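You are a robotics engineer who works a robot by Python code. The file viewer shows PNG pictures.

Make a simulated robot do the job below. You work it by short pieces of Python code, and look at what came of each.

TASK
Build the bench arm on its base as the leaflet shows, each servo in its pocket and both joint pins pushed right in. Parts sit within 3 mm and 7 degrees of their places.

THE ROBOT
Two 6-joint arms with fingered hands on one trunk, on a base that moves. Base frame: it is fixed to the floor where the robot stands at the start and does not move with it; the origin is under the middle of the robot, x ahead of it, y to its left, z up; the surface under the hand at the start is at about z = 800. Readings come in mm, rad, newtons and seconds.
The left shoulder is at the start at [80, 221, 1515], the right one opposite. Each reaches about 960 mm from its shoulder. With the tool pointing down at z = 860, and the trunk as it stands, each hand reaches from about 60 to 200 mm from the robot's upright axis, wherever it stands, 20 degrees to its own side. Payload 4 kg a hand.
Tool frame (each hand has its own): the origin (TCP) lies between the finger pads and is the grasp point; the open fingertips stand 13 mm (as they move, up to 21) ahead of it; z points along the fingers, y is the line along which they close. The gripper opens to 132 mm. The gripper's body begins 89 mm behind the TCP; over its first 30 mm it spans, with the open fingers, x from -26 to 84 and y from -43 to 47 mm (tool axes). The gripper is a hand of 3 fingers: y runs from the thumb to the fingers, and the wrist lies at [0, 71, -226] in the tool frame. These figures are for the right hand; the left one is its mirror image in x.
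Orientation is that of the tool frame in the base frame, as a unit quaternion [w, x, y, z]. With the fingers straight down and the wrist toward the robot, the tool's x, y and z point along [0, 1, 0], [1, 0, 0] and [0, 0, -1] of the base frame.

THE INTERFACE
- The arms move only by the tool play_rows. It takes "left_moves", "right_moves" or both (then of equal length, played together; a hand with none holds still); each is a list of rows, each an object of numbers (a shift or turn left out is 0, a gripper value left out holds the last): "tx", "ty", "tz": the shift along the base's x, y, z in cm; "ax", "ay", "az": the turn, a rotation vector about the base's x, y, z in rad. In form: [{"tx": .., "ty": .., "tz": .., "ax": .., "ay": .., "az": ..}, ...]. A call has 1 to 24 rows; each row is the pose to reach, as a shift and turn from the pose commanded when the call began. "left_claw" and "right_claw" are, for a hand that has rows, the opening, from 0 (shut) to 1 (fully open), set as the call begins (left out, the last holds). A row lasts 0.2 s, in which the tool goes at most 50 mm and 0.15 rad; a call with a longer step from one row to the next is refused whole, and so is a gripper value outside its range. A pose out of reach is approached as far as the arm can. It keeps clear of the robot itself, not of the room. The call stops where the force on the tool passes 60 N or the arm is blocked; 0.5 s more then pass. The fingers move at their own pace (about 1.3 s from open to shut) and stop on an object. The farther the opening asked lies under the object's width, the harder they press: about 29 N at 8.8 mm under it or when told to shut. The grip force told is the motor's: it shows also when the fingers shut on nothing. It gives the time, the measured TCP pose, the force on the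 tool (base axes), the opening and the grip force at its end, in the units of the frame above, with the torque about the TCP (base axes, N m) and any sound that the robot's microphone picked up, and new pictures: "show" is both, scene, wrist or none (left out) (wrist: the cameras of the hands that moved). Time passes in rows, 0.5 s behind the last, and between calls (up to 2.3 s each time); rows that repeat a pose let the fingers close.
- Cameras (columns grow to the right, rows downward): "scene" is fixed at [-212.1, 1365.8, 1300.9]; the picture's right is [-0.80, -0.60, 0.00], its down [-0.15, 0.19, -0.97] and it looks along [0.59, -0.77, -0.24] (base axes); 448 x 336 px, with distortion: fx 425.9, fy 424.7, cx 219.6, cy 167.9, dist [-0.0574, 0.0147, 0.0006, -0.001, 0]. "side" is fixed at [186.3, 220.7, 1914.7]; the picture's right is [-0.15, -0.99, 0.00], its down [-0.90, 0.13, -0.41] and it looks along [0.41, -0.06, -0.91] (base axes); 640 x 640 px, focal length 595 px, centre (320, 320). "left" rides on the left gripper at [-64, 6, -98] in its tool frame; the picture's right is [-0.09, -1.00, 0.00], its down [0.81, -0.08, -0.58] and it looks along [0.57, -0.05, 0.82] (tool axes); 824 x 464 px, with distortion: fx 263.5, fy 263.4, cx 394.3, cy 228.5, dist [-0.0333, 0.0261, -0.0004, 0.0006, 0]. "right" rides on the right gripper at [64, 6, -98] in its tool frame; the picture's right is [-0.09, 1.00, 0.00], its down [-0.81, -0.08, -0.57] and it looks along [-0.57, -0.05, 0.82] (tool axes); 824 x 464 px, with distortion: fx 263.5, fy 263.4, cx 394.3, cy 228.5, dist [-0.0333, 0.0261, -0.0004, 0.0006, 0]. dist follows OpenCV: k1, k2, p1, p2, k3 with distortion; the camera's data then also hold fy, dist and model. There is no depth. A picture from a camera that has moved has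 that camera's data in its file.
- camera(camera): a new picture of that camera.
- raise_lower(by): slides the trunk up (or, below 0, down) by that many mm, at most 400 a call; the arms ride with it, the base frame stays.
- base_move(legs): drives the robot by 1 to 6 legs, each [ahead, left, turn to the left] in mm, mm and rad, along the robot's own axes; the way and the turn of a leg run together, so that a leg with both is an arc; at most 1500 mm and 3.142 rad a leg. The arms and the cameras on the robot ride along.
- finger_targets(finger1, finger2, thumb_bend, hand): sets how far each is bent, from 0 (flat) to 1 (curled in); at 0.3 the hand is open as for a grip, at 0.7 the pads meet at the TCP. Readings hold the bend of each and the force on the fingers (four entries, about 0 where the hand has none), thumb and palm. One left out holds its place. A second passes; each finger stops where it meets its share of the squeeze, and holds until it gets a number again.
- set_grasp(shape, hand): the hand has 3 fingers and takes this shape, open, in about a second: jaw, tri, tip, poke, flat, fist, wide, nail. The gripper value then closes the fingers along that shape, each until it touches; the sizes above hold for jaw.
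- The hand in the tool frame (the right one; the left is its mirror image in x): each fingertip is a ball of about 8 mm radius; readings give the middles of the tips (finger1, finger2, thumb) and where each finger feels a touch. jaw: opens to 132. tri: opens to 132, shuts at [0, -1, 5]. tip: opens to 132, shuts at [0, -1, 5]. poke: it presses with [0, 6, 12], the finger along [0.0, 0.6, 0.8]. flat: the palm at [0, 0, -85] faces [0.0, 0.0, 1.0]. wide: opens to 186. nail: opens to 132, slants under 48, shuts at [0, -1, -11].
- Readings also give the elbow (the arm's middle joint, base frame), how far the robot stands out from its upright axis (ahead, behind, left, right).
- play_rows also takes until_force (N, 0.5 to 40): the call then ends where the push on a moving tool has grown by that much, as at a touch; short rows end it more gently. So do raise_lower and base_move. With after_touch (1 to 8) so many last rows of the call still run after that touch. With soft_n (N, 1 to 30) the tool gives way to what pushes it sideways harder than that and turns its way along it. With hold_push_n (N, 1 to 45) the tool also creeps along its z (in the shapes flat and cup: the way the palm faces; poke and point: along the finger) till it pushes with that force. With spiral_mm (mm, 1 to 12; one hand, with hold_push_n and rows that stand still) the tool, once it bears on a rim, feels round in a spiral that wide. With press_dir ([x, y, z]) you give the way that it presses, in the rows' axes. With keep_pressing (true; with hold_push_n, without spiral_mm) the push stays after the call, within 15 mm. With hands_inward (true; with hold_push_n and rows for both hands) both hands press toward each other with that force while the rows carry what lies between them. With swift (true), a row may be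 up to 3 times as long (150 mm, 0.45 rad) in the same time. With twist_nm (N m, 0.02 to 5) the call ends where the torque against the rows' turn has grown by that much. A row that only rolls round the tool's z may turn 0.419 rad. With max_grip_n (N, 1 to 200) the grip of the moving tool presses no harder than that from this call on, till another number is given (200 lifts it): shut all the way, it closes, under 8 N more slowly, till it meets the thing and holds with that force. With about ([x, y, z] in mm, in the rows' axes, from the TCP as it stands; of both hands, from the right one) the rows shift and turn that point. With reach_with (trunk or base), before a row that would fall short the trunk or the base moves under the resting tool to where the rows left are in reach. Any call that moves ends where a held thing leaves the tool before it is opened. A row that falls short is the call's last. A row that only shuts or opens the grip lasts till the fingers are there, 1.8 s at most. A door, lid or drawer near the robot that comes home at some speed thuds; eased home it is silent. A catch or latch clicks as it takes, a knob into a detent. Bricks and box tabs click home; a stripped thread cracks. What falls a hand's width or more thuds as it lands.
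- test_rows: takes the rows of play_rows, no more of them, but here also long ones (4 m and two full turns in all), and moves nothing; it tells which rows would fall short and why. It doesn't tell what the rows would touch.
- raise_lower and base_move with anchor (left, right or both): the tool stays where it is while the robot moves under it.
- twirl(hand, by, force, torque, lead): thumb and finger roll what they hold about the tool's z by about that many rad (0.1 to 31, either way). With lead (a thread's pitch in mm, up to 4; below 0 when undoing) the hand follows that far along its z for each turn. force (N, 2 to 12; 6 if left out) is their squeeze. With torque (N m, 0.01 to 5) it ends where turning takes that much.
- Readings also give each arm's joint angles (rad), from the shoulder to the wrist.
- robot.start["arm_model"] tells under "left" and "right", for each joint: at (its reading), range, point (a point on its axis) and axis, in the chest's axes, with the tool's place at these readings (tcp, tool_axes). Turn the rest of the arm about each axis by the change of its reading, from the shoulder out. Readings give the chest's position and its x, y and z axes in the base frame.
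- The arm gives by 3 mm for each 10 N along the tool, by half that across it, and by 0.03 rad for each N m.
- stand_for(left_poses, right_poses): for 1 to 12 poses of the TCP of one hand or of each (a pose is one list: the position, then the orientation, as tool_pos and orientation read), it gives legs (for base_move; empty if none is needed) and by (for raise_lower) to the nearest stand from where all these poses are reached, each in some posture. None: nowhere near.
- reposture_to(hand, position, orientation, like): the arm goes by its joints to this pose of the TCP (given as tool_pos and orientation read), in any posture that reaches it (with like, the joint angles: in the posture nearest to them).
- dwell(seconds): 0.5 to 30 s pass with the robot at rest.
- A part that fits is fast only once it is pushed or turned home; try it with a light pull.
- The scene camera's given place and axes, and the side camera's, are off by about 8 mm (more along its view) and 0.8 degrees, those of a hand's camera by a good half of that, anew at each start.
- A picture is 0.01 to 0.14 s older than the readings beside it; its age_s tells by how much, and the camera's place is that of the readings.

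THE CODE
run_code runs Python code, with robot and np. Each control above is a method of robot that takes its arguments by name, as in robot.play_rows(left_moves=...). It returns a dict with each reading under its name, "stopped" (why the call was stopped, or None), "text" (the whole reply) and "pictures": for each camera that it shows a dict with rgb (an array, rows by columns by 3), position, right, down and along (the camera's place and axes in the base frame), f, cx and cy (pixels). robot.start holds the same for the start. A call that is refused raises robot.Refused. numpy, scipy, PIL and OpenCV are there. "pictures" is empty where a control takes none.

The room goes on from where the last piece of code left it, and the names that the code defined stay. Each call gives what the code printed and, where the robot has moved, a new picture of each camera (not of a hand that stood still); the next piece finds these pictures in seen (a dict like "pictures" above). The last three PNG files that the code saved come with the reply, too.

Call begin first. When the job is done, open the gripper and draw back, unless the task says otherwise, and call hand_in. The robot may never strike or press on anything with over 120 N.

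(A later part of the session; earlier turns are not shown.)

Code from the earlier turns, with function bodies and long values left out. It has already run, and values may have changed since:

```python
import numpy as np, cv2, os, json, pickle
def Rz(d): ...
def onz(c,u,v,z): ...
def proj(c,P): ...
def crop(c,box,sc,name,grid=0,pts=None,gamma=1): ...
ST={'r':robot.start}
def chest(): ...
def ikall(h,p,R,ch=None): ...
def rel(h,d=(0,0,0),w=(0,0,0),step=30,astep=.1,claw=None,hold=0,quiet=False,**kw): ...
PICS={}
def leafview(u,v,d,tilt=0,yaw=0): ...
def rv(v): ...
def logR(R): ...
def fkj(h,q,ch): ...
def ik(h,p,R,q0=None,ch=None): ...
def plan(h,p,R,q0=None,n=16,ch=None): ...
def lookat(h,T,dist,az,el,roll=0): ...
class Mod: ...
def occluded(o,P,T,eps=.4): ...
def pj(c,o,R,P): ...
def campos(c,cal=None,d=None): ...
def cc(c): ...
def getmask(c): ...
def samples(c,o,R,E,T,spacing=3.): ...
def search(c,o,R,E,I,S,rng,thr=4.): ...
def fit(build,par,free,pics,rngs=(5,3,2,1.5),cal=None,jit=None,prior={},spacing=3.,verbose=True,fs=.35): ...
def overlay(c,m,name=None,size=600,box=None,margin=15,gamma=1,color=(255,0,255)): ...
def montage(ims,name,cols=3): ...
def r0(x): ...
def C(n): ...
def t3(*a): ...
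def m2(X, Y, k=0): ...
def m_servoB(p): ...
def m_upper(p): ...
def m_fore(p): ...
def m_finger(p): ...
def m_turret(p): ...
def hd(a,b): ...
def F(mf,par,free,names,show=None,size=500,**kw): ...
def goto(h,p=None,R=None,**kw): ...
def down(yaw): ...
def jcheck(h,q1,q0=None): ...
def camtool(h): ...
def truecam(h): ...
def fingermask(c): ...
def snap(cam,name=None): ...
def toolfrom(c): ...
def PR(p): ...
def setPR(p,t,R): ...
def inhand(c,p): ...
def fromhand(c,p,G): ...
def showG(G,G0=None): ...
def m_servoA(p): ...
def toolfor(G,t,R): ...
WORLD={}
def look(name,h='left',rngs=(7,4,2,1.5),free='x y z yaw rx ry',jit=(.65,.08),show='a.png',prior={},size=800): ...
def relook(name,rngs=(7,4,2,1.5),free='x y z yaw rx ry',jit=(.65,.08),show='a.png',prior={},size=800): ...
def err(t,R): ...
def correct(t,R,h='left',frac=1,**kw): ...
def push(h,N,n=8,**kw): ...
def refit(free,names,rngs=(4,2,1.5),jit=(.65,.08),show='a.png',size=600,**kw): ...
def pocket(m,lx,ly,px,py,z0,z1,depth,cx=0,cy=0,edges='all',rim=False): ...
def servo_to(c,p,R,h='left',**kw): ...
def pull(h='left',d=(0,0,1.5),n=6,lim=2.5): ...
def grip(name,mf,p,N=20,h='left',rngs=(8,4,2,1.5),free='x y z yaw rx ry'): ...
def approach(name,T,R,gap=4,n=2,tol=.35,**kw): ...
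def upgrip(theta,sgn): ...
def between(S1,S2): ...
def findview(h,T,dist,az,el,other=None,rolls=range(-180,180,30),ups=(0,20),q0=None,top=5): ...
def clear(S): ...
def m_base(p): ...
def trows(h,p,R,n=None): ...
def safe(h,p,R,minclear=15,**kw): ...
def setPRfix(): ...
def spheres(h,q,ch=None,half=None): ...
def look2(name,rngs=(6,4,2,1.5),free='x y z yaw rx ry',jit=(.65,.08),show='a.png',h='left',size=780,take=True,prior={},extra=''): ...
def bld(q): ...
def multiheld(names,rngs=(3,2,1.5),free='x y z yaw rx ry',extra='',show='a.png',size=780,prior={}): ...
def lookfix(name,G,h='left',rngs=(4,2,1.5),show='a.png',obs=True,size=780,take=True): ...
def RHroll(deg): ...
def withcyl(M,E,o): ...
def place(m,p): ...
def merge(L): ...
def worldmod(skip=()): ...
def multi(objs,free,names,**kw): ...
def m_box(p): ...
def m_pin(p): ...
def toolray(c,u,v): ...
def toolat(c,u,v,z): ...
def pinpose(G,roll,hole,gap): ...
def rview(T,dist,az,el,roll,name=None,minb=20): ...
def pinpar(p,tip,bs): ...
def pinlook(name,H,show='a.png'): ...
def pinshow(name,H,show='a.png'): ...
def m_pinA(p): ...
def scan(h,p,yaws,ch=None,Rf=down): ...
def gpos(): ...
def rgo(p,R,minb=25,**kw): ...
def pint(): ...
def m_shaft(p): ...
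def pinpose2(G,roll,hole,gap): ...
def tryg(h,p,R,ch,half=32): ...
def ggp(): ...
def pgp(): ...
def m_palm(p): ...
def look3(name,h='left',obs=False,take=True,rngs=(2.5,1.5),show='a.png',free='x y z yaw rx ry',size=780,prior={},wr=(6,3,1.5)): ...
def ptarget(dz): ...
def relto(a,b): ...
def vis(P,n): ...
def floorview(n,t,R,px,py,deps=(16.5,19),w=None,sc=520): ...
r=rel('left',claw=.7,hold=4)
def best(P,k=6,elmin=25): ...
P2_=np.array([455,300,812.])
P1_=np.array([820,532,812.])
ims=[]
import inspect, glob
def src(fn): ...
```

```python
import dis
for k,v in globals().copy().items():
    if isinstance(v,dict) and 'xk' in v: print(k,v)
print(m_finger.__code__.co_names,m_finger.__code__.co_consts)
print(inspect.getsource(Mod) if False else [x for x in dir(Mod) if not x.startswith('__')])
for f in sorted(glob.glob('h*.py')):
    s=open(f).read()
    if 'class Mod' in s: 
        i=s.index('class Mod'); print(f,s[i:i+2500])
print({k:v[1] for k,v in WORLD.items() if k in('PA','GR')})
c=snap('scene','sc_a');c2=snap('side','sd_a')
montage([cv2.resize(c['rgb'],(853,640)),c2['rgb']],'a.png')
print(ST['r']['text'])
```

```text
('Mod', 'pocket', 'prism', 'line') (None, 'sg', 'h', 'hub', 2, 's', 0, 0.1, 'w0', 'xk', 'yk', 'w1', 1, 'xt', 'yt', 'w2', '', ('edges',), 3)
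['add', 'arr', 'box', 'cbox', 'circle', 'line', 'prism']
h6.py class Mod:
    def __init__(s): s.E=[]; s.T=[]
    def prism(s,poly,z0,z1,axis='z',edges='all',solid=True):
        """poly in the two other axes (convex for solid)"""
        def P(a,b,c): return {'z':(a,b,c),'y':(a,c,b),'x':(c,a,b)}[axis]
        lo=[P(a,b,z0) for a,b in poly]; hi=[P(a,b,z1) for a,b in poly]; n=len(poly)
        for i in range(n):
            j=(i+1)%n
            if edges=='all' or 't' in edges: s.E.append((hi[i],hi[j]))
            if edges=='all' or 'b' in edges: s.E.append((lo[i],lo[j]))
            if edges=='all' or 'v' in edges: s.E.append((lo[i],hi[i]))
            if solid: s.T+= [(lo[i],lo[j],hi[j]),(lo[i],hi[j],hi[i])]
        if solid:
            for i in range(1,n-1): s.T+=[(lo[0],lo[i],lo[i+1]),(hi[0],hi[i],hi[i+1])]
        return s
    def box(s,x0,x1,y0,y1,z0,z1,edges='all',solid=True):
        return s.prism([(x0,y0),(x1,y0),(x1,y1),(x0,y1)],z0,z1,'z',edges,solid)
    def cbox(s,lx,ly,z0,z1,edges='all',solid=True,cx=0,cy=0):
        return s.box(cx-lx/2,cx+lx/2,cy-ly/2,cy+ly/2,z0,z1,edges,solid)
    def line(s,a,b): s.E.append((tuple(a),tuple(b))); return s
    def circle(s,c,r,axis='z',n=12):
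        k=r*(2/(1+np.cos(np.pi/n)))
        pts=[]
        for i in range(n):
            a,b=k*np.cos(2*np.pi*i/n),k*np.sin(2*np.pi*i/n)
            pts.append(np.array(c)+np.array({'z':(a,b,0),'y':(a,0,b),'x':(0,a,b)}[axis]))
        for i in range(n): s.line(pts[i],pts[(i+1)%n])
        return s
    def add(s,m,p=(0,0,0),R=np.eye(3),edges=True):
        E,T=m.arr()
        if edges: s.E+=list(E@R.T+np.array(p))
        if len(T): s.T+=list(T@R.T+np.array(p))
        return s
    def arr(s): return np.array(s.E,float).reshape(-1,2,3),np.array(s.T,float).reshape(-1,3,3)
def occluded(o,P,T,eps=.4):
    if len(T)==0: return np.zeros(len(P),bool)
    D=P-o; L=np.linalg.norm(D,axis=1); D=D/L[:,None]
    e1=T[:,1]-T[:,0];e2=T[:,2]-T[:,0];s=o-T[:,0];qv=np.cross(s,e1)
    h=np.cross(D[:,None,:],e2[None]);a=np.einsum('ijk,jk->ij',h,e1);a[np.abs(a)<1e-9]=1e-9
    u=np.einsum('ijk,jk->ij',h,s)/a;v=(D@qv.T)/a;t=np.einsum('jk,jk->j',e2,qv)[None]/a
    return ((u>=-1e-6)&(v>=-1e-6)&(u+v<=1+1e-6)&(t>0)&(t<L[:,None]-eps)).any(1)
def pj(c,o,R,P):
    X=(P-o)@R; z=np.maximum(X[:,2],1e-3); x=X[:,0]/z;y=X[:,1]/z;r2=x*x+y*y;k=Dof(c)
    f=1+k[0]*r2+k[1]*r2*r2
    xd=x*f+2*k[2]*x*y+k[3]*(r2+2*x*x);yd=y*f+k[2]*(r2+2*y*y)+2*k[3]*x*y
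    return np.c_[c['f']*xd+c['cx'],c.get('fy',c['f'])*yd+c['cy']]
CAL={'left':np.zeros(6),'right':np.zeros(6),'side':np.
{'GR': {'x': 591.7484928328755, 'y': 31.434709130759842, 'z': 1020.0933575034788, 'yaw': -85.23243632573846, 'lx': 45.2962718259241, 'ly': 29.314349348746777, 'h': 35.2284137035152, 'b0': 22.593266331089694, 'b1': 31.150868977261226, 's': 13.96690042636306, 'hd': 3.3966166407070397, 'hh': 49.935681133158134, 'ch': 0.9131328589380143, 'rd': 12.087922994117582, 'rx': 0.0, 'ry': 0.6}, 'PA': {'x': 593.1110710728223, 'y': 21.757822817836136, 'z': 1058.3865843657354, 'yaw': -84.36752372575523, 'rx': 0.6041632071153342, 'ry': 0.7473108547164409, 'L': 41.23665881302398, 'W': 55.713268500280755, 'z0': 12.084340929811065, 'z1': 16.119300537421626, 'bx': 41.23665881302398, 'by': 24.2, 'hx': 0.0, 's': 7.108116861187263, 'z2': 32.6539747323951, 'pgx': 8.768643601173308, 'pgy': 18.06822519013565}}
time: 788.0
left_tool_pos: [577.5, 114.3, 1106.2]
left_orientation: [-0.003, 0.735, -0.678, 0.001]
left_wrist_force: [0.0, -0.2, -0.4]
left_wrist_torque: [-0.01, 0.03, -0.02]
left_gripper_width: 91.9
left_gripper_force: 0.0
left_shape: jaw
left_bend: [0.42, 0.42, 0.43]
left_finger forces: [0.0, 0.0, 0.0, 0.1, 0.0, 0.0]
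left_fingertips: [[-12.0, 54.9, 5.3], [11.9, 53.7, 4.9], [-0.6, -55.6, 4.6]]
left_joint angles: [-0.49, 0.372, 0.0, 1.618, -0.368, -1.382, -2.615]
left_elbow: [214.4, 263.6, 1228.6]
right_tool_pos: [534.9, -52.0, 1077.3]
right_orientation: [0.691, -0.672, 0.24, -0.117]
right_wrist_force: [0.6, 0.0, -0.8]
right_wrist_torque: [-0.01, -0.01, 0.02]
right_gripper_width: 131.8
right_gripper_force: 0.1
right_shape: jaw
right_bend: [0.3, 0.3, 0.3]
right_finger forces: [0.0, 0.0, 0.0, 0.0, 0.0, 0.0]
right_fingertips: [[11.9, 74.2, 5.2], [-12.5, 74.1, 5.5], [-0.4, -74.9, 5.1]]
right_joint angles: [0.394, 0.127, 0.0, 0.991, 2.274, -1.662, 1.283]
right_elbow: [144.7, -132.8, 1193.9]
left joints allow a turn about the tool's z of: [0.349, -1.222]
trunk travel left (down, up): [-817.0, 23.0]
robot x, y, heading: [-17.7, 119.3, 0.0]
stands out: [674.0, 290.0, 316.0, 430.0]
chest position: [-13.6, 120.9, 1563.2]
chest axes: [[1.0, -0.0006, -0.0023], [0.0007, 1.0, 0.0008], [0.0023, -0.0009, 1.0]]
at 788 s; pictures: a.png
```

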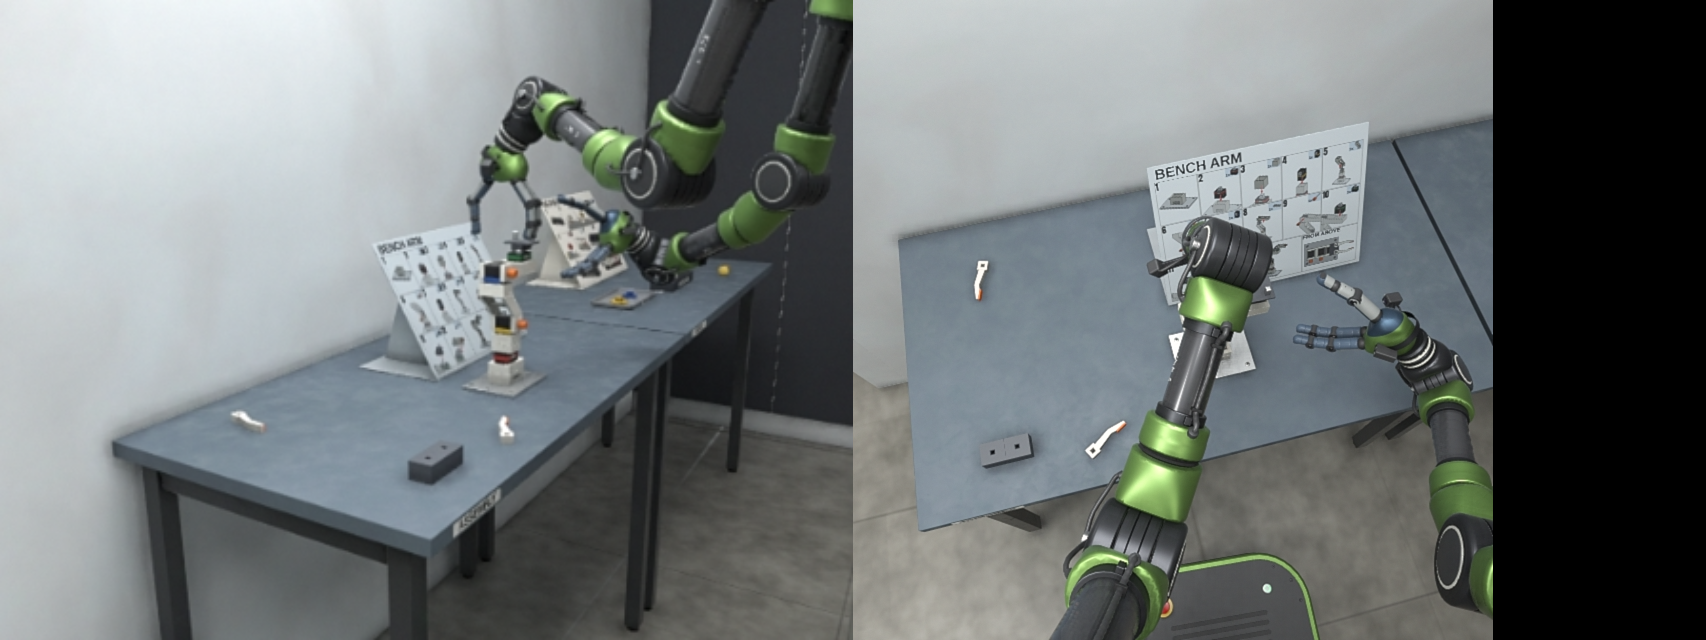

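```python
print(list(PICS.keys()))
print(sorted(glob.glob('*.png')))
ims=[crop(PICS['s2'],(320,170,470,320),5,None),crop(PICS['s12'],(320,180,470,330),5,None)]
montage(ims,'a.png',cols=2)
crop(PICS['sd_a'],(400,130,530,300),6,'b.png')
```

```text
['leaf0', 'side1', 'leaf1', 'leaf2', 'leaf3', 'leaf4', 'leaf5', 'leaf6', 'leaf7', 'leaf8', 'b0', 'b1', 'b2', 'b3', 'b4', 'b5', 's0', 's1', 's2', 's3', 's4', 's5', 's6', 's7', 's8', 's9', 's10', 's11', 's12', 's13', 's14', 's15', 's16', 's17', 'r0', 'r1', 'r2', 'r3', 'hand30', 'sc30', 'r4', 'r5', 'r6', 'p0', 'p1', 'p2', 'p3', 'p4', 'p5', 'p6', 'p7', 't0', 't1', 't2', 't3', 't4', 't5', 't6', 't7', 't8', 'y0', 'y1', 'y2', 'y3_0', 'y3_1', 'y4', 'y5', 'y6', 'c0', 'c1', 'c2', 'c3', 'c4', 'u0', 'u1', 'u2', 'u3', 'u4', 'u5', 'u5o', 'u6', 'u6o', 'u6b', 'u7', 'u7o', 'u8', 'u8o', 'u9', 'u9o', 'u10', 'u10o', 'u11', 'u11o', 'n0', 'n1', 'n2', 'n3', 'n4', 'n5', 'n6', 'n7', 'n7a', 'n7b', 'n8', 'n9', 'n10', 'n10o', 'n11', 'n11o', 'n12', 'n12o', 'n13', 'n13o', 'n14', 'n14o', 'n15', 'n15o', 'n16', 'n16o', 'n17o', 'n18', 'n18o', 'b4o', 'b50', 'b50o', 'b51', 'b51o', 'b6', 'b6o', 'b7', 'b7o', 'f0', 'f1', 'f2', 'f3', 'f4', 'f5', 'f5o', 'f6', 'f6o', 'f7', 'f7o', 'f8', 'f8o', 'f9', 'f9o', 'f10', 'f10o', 'p8', 'p8o', 'p9', 'p9o', 'p10', 'p10o', 'p11', 'p11o', 'p12', 'p12o', 'p13', 'p13o', 'p14', 'p14o', 'g0', 'g1', 'g2', 'g3', 'g4', 'g5', 'g6', 'g6o', 'g7', 'g7o', 'g8', 'g8o', 'g9', 'g9o', 'g10', 'g10o', 'g11', 'g11o', 'g12p', 'g12', 'g12o', 'side9', 'scene9', 'q0', 'q1', 'q2', 'q3', 'q4', 'q5', 'q6', 'q6o', 'q7', 'q7o', 'q8', 'q8o', 'q9', 'q9o', 'q10', 'q10o', 'q11', 'q11o', 'q12', 'q12o', 'q13', 'q13o', 'q14', 'q14o', 'q15_8', 'q15_10', 'q15_12', 'q16', 'q16o', 'q17', 'q18o', 'q19o', 'q20o', 'q21', 'q21o', 'e0', 'e0o', 'e1', 'e2', 'e3', 'e4', 'e4o', 'sc_a',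 'sd_a']
['a.png', 'b.png', 'c.png']
at 788 s; pictures: a.png, b.png
```

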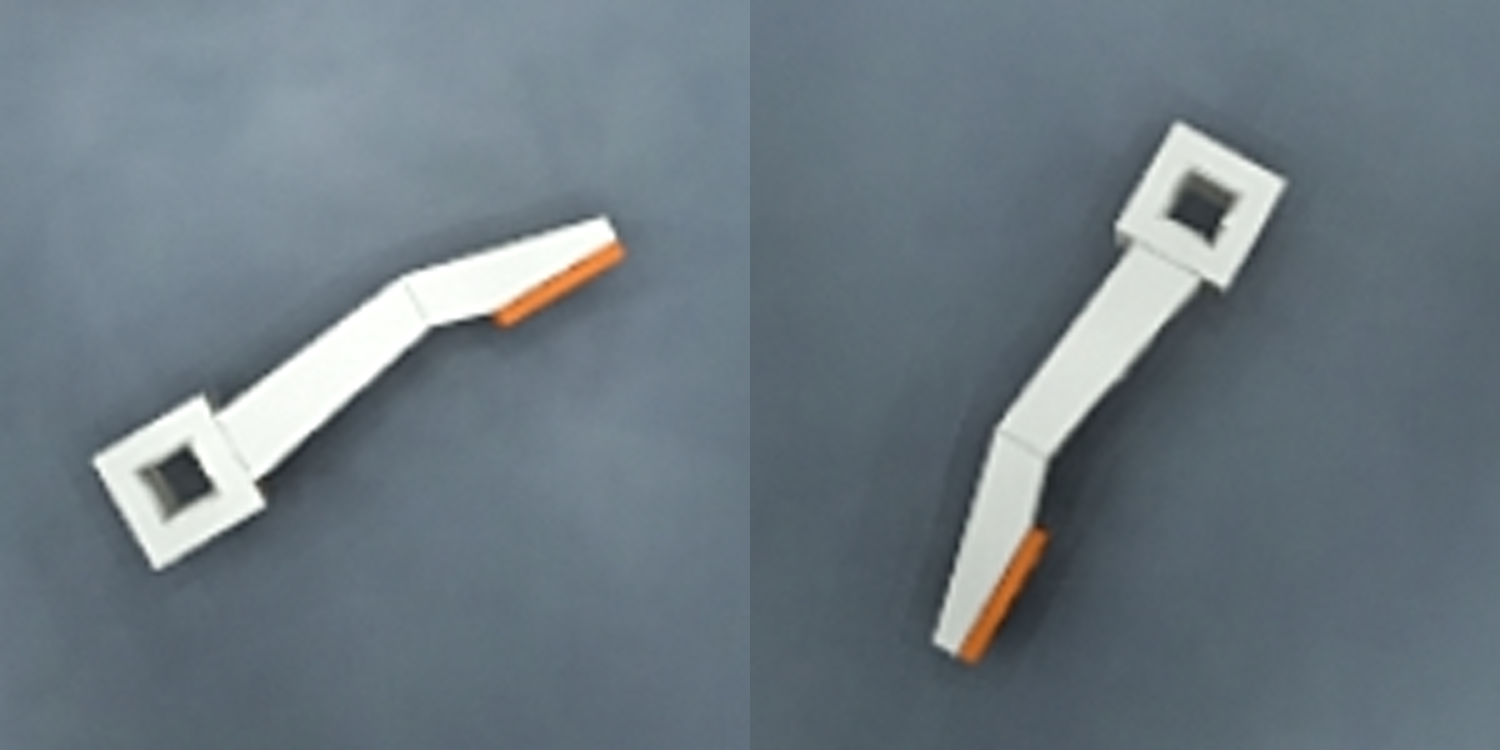

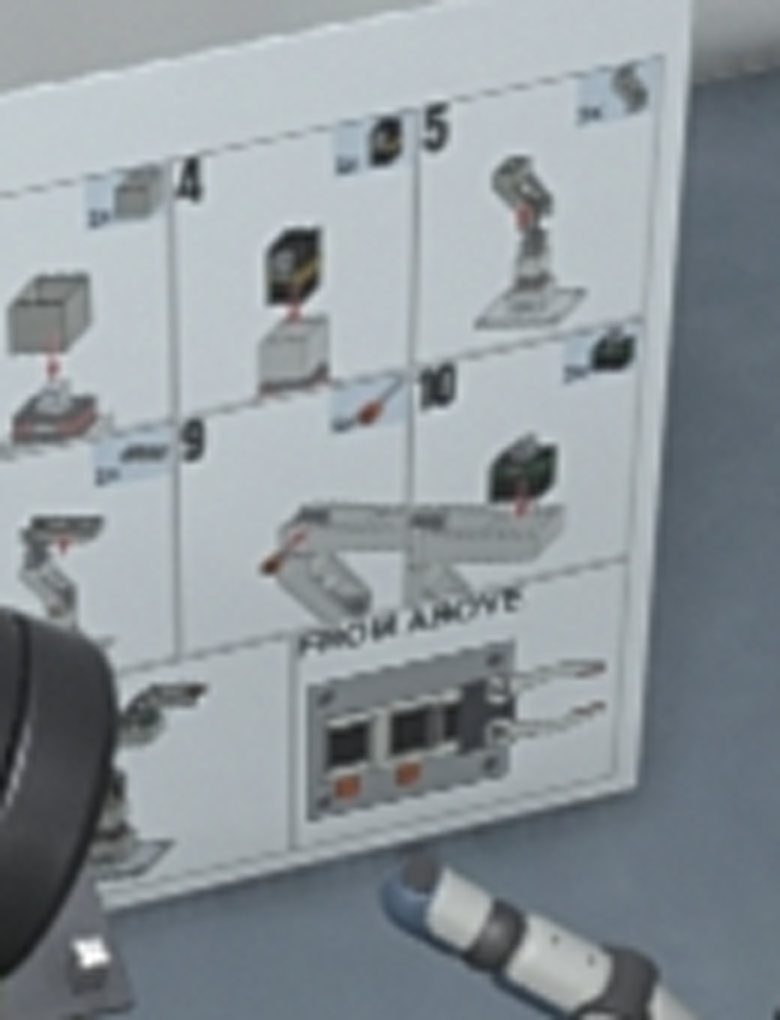

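```python
montage([cv2.resize(PICS['leaf%d'%i]['rgb'],(618,348)) for i in range(9)],'a.png',cols=3)
```

```text
at 788 s; pictures: a.png
```

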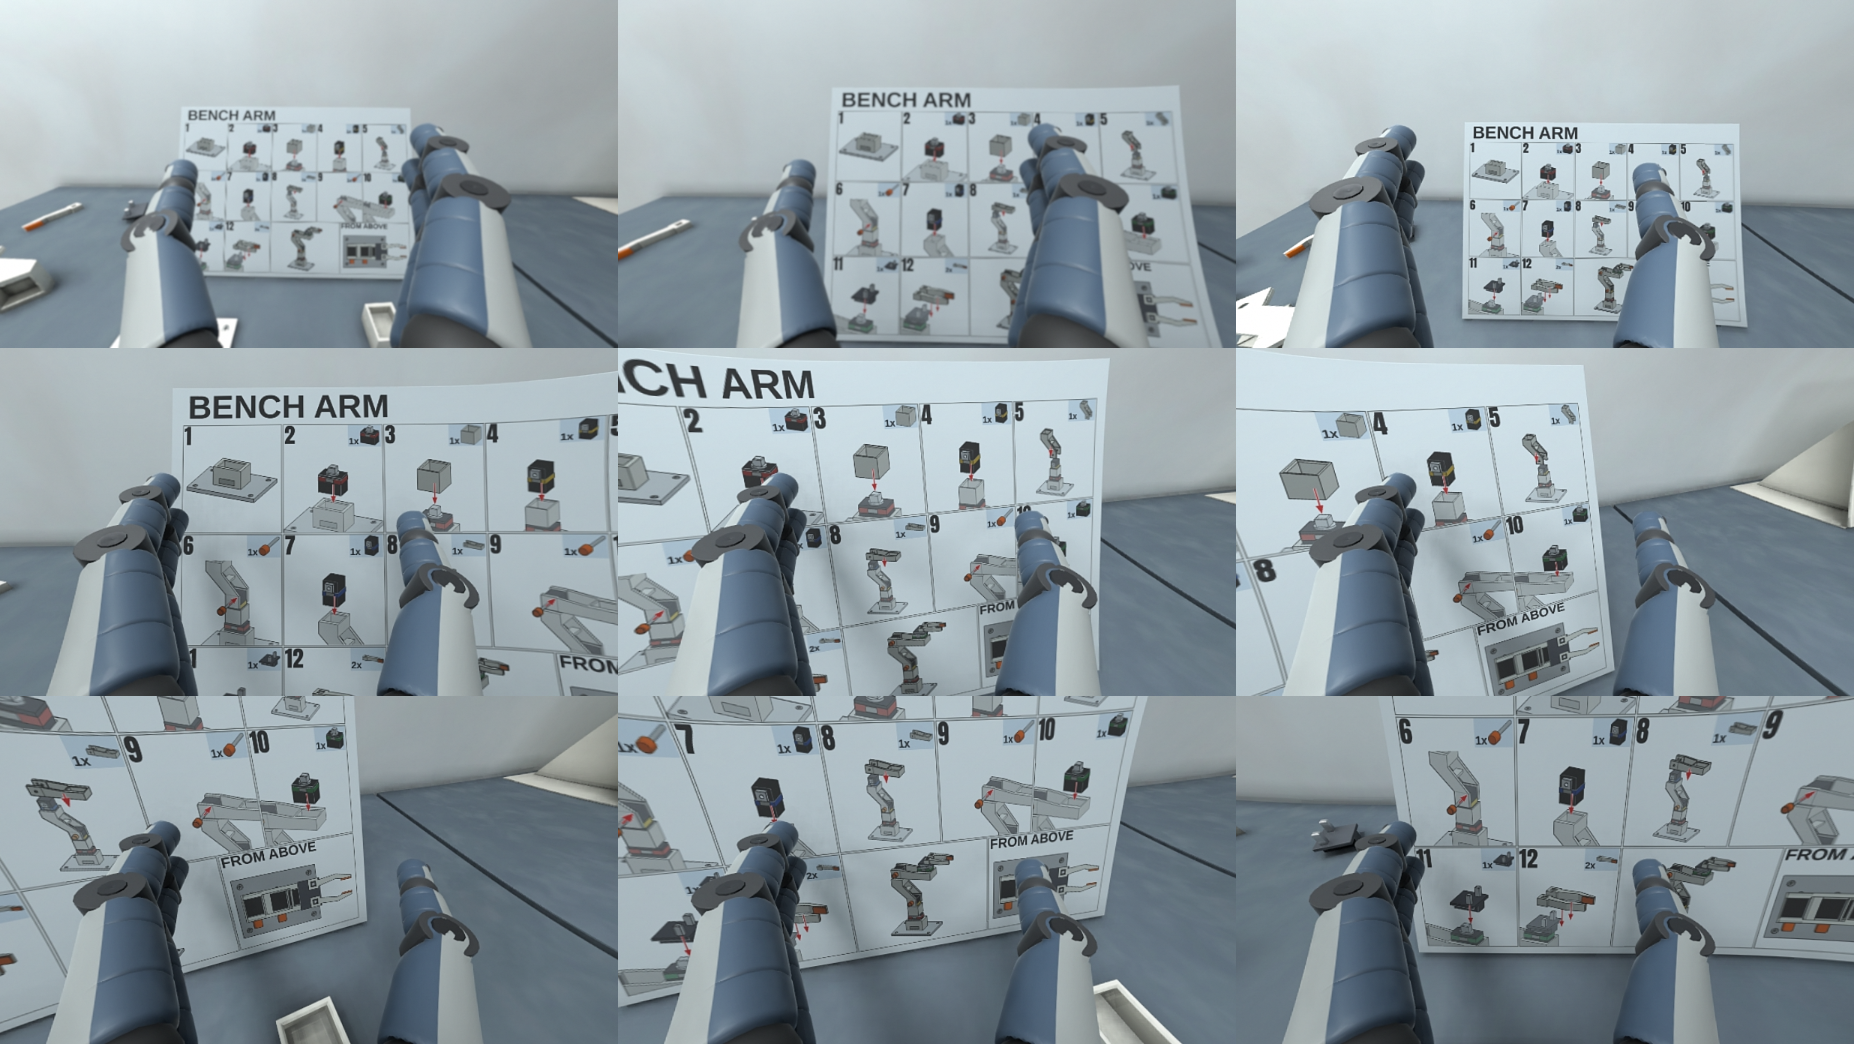

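```python
montage([crop(PICS['leaf8'],(230,190,490,345),3.5,None),crop(PICS['leaf6'],(290,190,500,345),3.5,None)],'b.png',cols=2)
def ptz(n,u,v,z): return onz(C(n),u,v,z)
z=814.5
for n,pts in (('s2',[(338,261),(361,248),(373,271),(351,284),(400.5,225),(405,235),(441,213),(443,218),(363,253),(371,266)]),('s12',[(405,204),(427,216),(415,237),(392,225),(369,266),(379,271),(356.5,308),(361,310),(396,228),(409,236)])):
    P=np.array([ptz(n,u,v,z) for u,v in pts]);ct=P[:4].mean(0)
    print(n,ct)
    d=(P[2]+P[1]-P[0]-P[3]) if n=='s2' else (P[2]+P[3]-P[0]-P[1])
    yaw=np.degrees(np.arctan2(d[1],d[0]));print(yaw)
    print((P-ct)@Rz(yaw))
```

```text
s2 [428.2  334.04 814.5 ]
-55.07547859053489
[[-10.09  10.28   0.  ]
 [ 10.51  10.09   0.  ]
 [  9.72 -10.09   0.  ]
 [-10.14 -10.28   0.  ]
 [ 46.19  10.22   0.  ]
 [ 45.31   1.69   0.  ]
 [ 78.4    2.48   0.  ]
 [ 77.77  -1.69   0.  ]
 [  9.93   5.93   0.  ]
 [ 10.3   -5.95   0.  ]]
s12 [853.69 524.28 814.5 ]
169.09541143019106
[[ -9.62  -9.94   0.  ]
 [-10.     9.94   0.  ]
 [  9.34  10.13   0.  ]
 [ 10.28 -10.13   0.  ]
 [ 46.66  -8.93   0.  ]
 [ 45.99  -0.4    0.  ]
 [ 77.9   -0.68   0.  ]
 [ 77.41   2.96   0.  ]
 [ 10.74  -6.21   0.  ]
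 [ 11.04   5.72   0.  ]]
at 788 s; pictures: b.png
```

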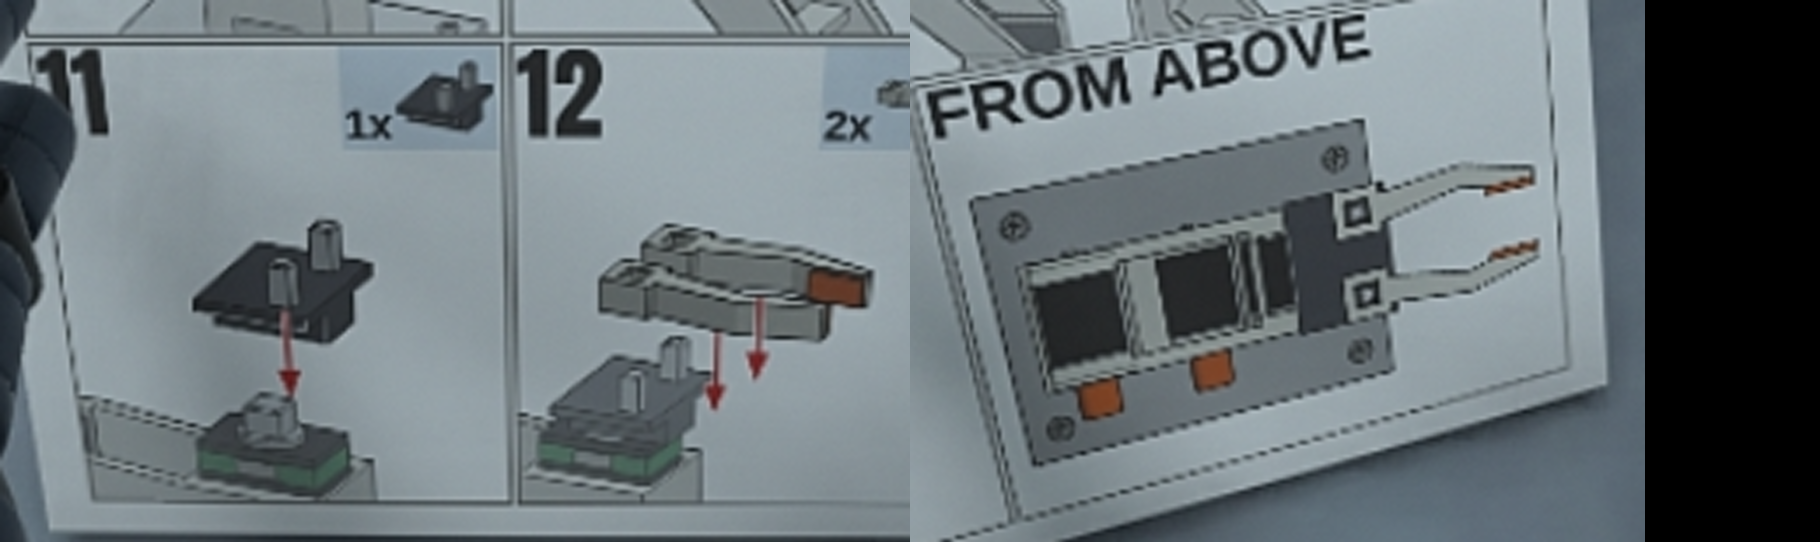

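```python
F2=dict(x=428.2,y=334,z=801,yaw=-55,sg=1,h=13.5,hub=20,s=8.5,w0=12,w1=8.5,w2=4,xk=46,yk=5.5,xt=78,yt=0)
sh=[]
F2=F(m_finger,F2,'x y z yaw h',['s2','s3','s4','y0','y1','g0','g1','n2'],rngs=(8,5,3,2),jit=(1.5,.3))
F2=F(m_finger,F2,'x y z yaw h hub s w0 w1 w2 xk yk xt yt',['s2','s3','s4','y0','y1','g0','g1','n2'],show=sh,size=450,rngs=(3,2,1.5),jit=(1.5,.3))
montage(sh,'a.png',cols=4)
print(F2)
```

```text
x=428.77(0.69) y=333.75(0.66) z=801.69(0.78) yaw=-54.69(0.14) h=13.95(0.11)
  n,med|e|: [(91, 0.15), (124, 0.23), (128, 0.25), (140, 0.21), (166, 0.26), (176, 0.29), (201, 0.27), (77, 0.18)]
x=428.43(0.74) y=334.16(0.80) z=800.52(1.08) yaw=-54.67(0.29) h=14.00(0.11) hub=19.96(0.11) s=8.50(30.00) w0=12.10(0.12) w1=9.35(0.12) w2=5.60(0.18) xk=45.66(0.35) yk=5.42(0.20) xt=78.23(0.36) yt=-0.68(0.36)
  n,med|e|: [(93, 0.06), (123, 0.09), (131, 0.1), (147, 0.11), (177, 0.18), (174, 0.2), (203, 0.17), (75, 0.13)]
{'x': 428.43310221061506, 'y': 334.1593619242687, 'z': 800.5199782583009, 'yaw': -54.66760627464232, 'sg': 1.0, 'h': 13.99544363774873, 'hub': 19.95648147448618, 's': 8.5, 'w0': 12.104471928696562, 'w1': 9.348246502311504, 'w2': 5.599644399010855, 'xk': 45.66168887602618, 'yk': 5.418421127773812, 'xt': 78.23109077942229, 'yt': -0.6818595286213402}
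at 788 s; pictures: a.png
```

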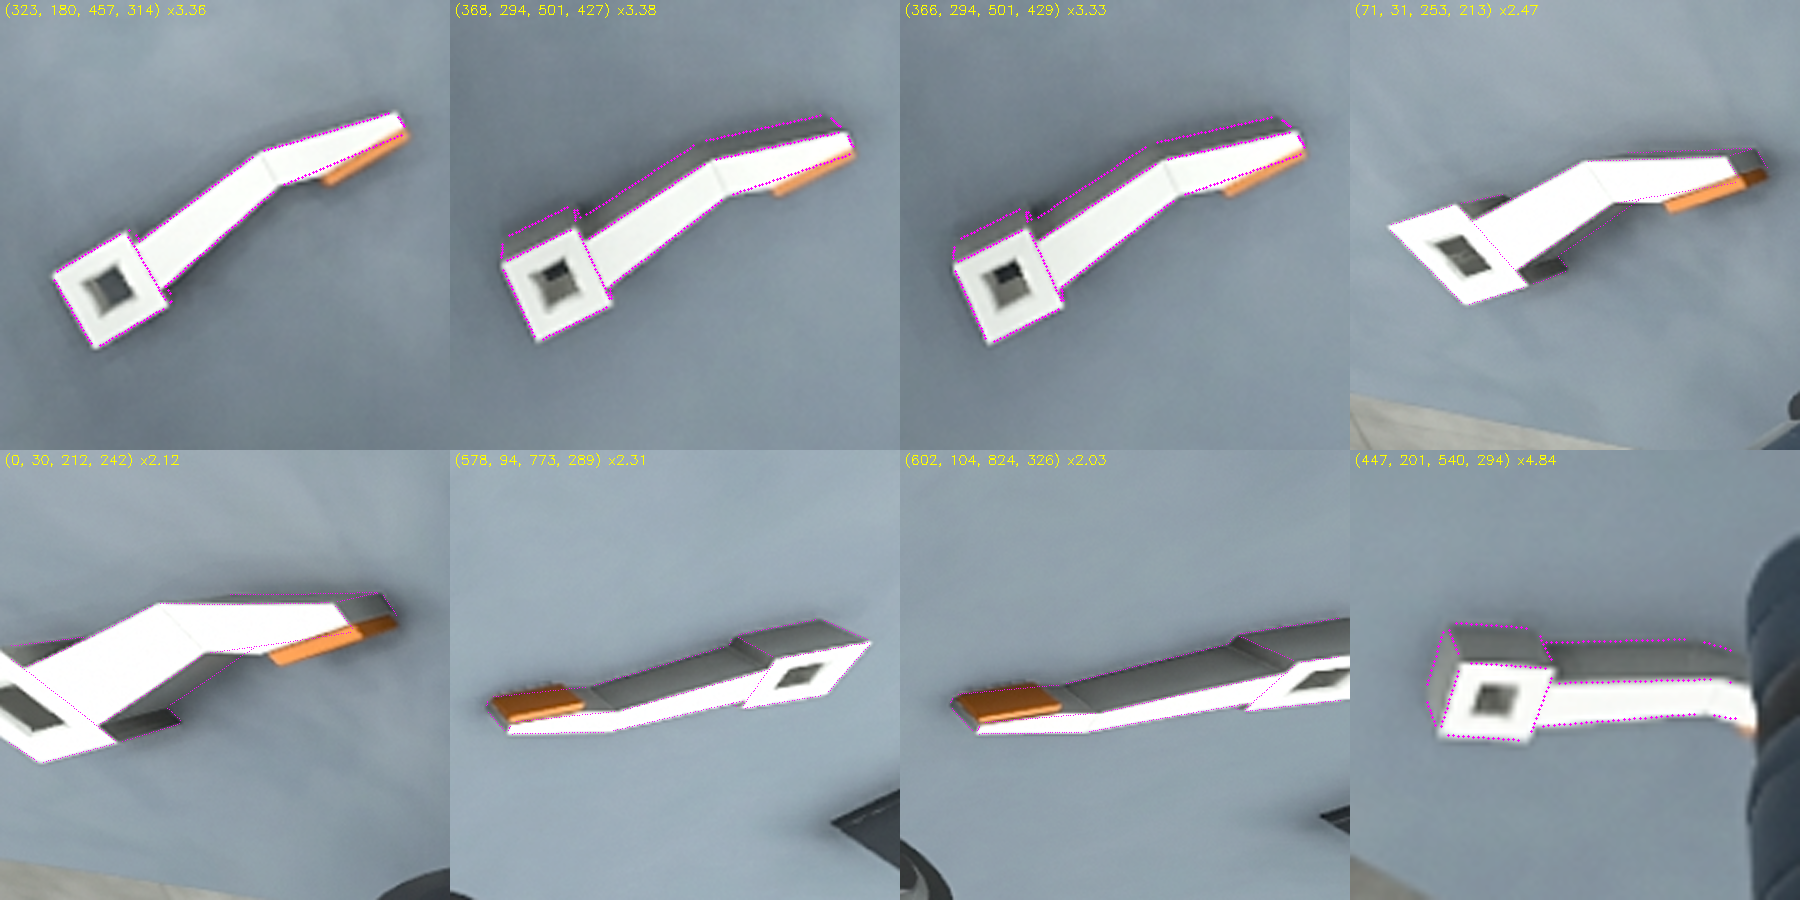

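```python
c=snap('right','k0o');c2=snap('left','k0')
montage([crop(PICS['leaf6'],(240,20,490,200),3.6,None),crop(PICS['leaf7'],(330,190,520,330),4.6,None)],'b.png',cols=2)
montage([cv2.resize(c['rgb'],None,fx=1.1,fy=1.1),cv2.resize(c2['rgb'],None,fx=1.1,fy=1.1),cv2.resize(PICS['g6o']['rgb'],None,fx=1.1,fy=1.1),cv2.resize(PICS['g12o']['rgb'],None,fx=1.1,fy=1.1)],'a.png',cols=2)
```

```text
at 788 s; pictures: b.png, a.png
```

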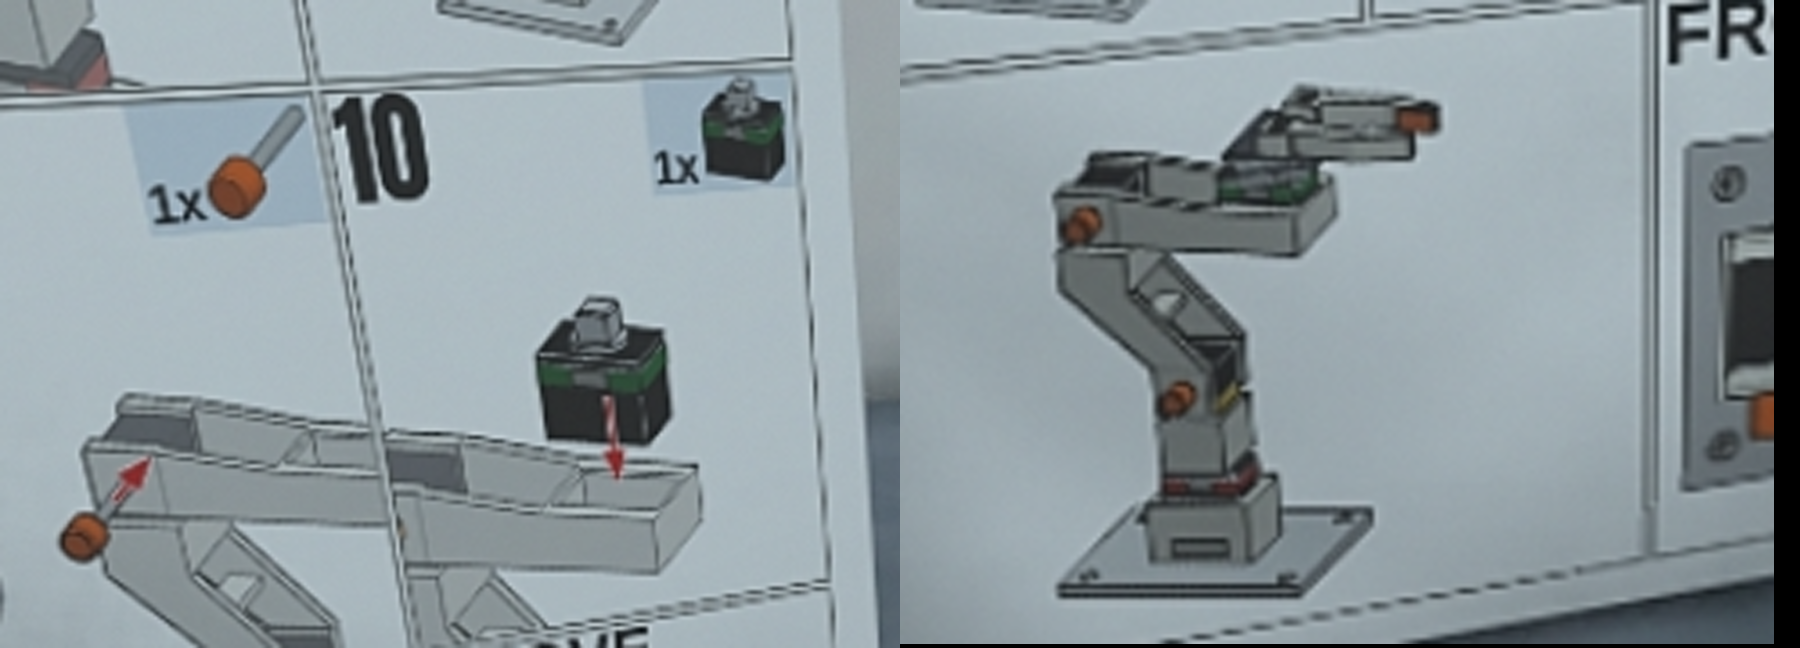

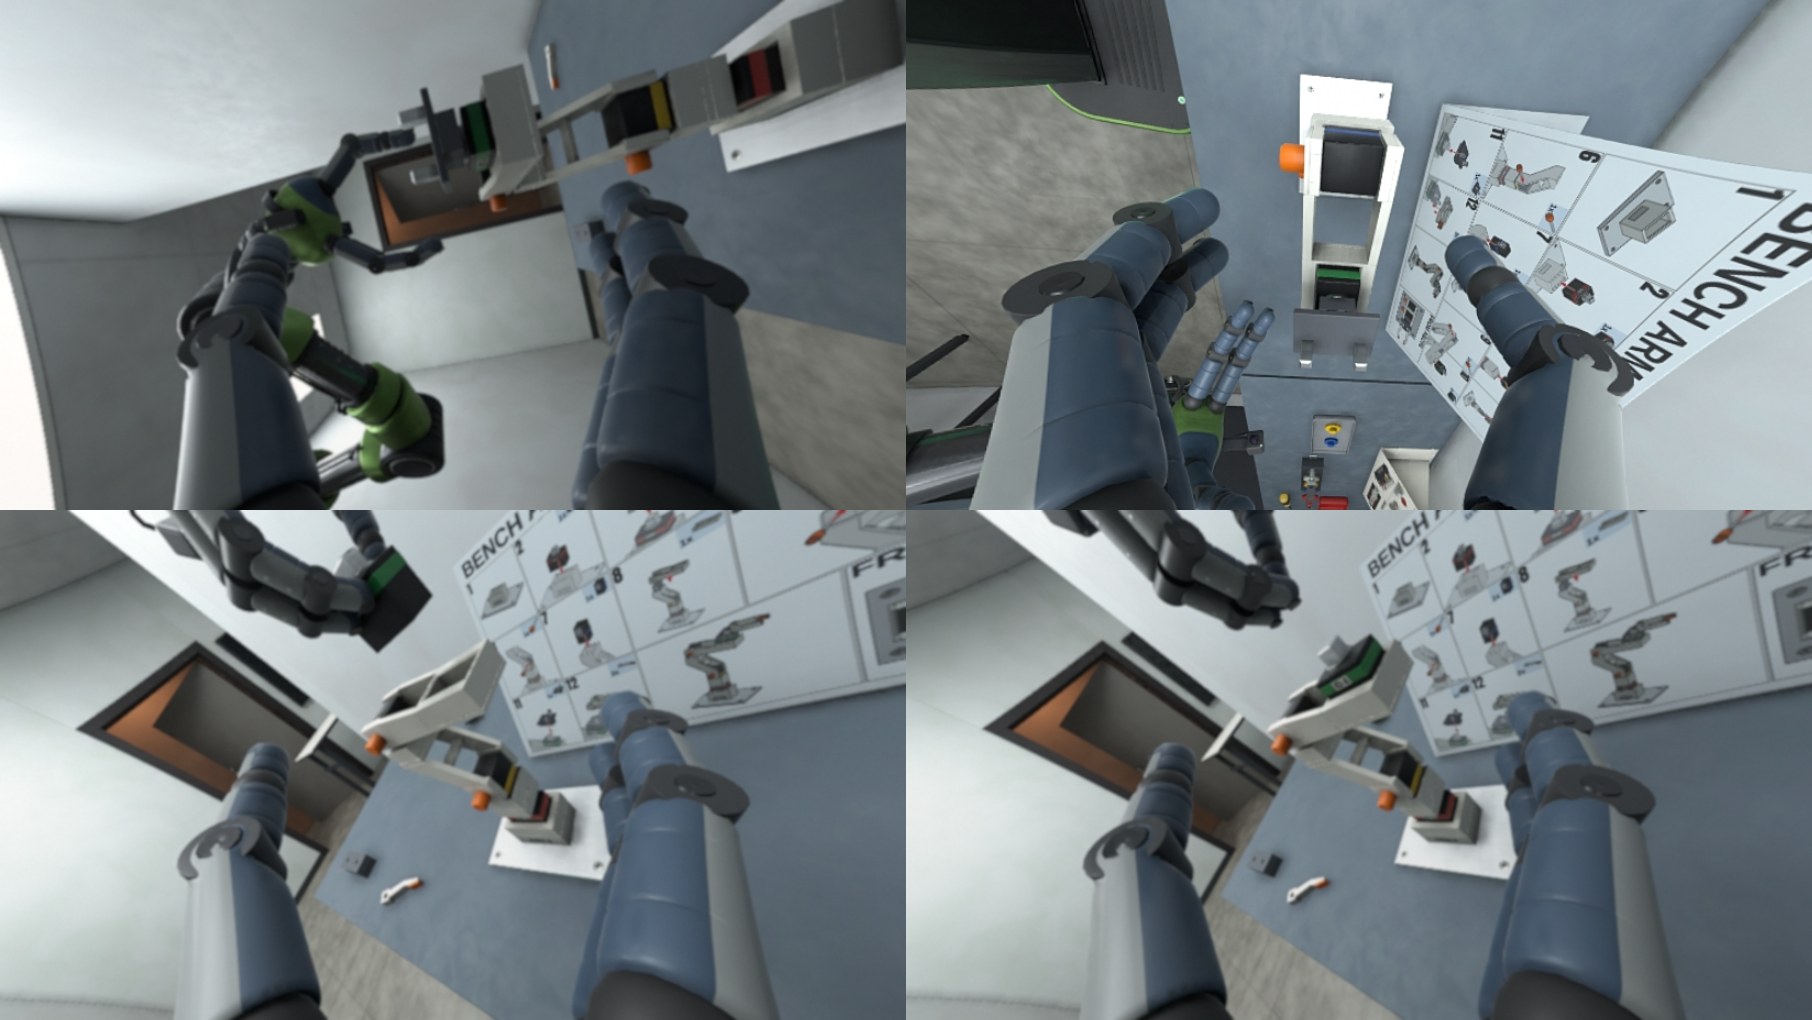

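```python
crop(PICS['k0o'],(340,40,520,210),5,'b.png',gamma=.7)
print(WORLD['FA'][1]); print(WORLD['GR'][1])
for n in WORLD: print(n,{k:round(v,1) for k,v in WORLD[n][1].items() if k in('x','y','z','yaw','rx','ry')})
def Rside(az,roll=0,el=0):
    # tool z points horizontally along azimuth az; thumb up (y down) for roll=0
    z=np.array([np.cos(np.radians(az)),np.sin(np.radians(az)),0]);y=np.array([0,0,-1.]);x=np.cross(y,z)
    R=np.array([x,y,z]).T
    return R@rv([np.radians(el),0,0])@rv([0,0,np.radians(roll)])
for h in('right','left'):
  for az in (5,35,65,95):
    R=Rside(az);p=np.array([591.7,31.3,1045.])-4.5*R[:,2]
    o=ikall(h,p,R)
    print(h,az,[(q.round(2),m,clear(spheres(h,q,None,45)[:-3])) for q,m in o][:3])
```

```text
{'x': 584.8346251313432, 'y': 125.83416923163257, 'z': 1030.7916455706018, 'yaw': -85.68530585857108, 'cw': 32.07051458032065, 'W': 53.090318689910184, 'z0': -14.584732992641545, 'z1': 14.672543681179269, 'z1b': 14.859119462321393, 'z2': 8.423328978824177, 'gap': 34.668651103375005, 't': 6.583461174569652, 'x1': 68.27527086203376, 'x2': 122.61943997257964, 'px': 46.5, 'py': 30.5, 'dep': 18.0, 'rh': 3.3, 'rx': -0.006480442917402989, 'ry': 0.26624075213742204}
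{'x': 591.7484928328755, 'y': 31.434709130759842, 'z': 1020.0933575034788, 'yaw': -85.23243632573846, 'lx': 45.2962718259241, 'ly': 29.314349348746777, 'h': 35.2284137035152, 'b0': 22.593266331089694, 'b1': 31.150868977261226, 's': 13.96690042636306, 'hd': 3.3966166407070397, 'hh': 49.935681133158134, 'ch': 0.9131328589380143, 'rd': 12.087922994117582, 'rx': 0.0, 'ry': 0.6}
B {'x': 588.0, 'y': 80.5, 'z': 808.2, 'yaw': -85.1}
RE {'x': 587.9, 'y': 80.6, 'z': 831.4, 'yaw': -85.2, 'rx': 0.0, 'ry': 0.0}
TU {'x': 588.0, 'y': 80.7, 'z': 870.8, 'yaw': -85.0, 'rx': 0.0, 'ry': 0.0}
YE {'x': 588.1, 'y': 80.6, 'z': 888.3, 'yaw': -85.1, 'rx': 0.0, 'ry': 0.0}
UA {'x': 588.0, 'y': 81.0, 'z': 925.3, 'yaw': -85.1, 'rx': 0.2, 'ry': -0.1}
HO {'x': 452.5, 'y': 491.1, 'z': 801.0, 'yaw': -85.1}
PA1 {'x': 562.2, 'y': 78.9, 'z': 925.2, 'yaw': -85.2, 'rx': 90.0, 'ry': 0.5}
BL {'x': 584.1, 'y': 126.0, 'z': 994.0, 'yaw': -85.5, 'rx': -0.1, 'ry': -0.5}
FA {'x': 584.8, 'y': 125.8, 'z': 1030.8, 'yaw': -85.7, 'rx': -0.0, 'ry': 0.3}
PA2 {'x': 558.1, 'y': 124.1, 'z': 1031.4, 'yaw': -85.4, 'rx': 90.2, 'ry': -0.4}
GR {'x': 591.7, 'y': 31.4, 'z': 1020.1, 'yaw': -85.2, 'rx': 0.0, 'ry': 0.6}
PA {'x': 593.1, 'y': 21.8, 'z': 1058.4, 'yaw': -84.4, 'rx': 0.6, 'ry': 0.7}
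right 5 [(array([-0.36,  0.04,  0.  ,  0.96,  0.21,  1.29,  2.9 ]), 0.1, (np.float64(-9.0), 'tower'))]
right 35 [(array([-0.  ,  0.1 ,  0.  ,  0.88, -0.46,  1.4 , -2.64]), 0.36, (np.float64(-9.0), 'tower')), (array([-0.  ,  0.1 ,  0.  ,  0.89,  2.68, -1.4 ,  0.5 ]), 0.18, (np.float64(-9.0), 'tower'))]
right 65 []
right 95 []
left 5 []
left 35 []
left 65 []
left 95 []
at 788 s; pictures: b.png
```

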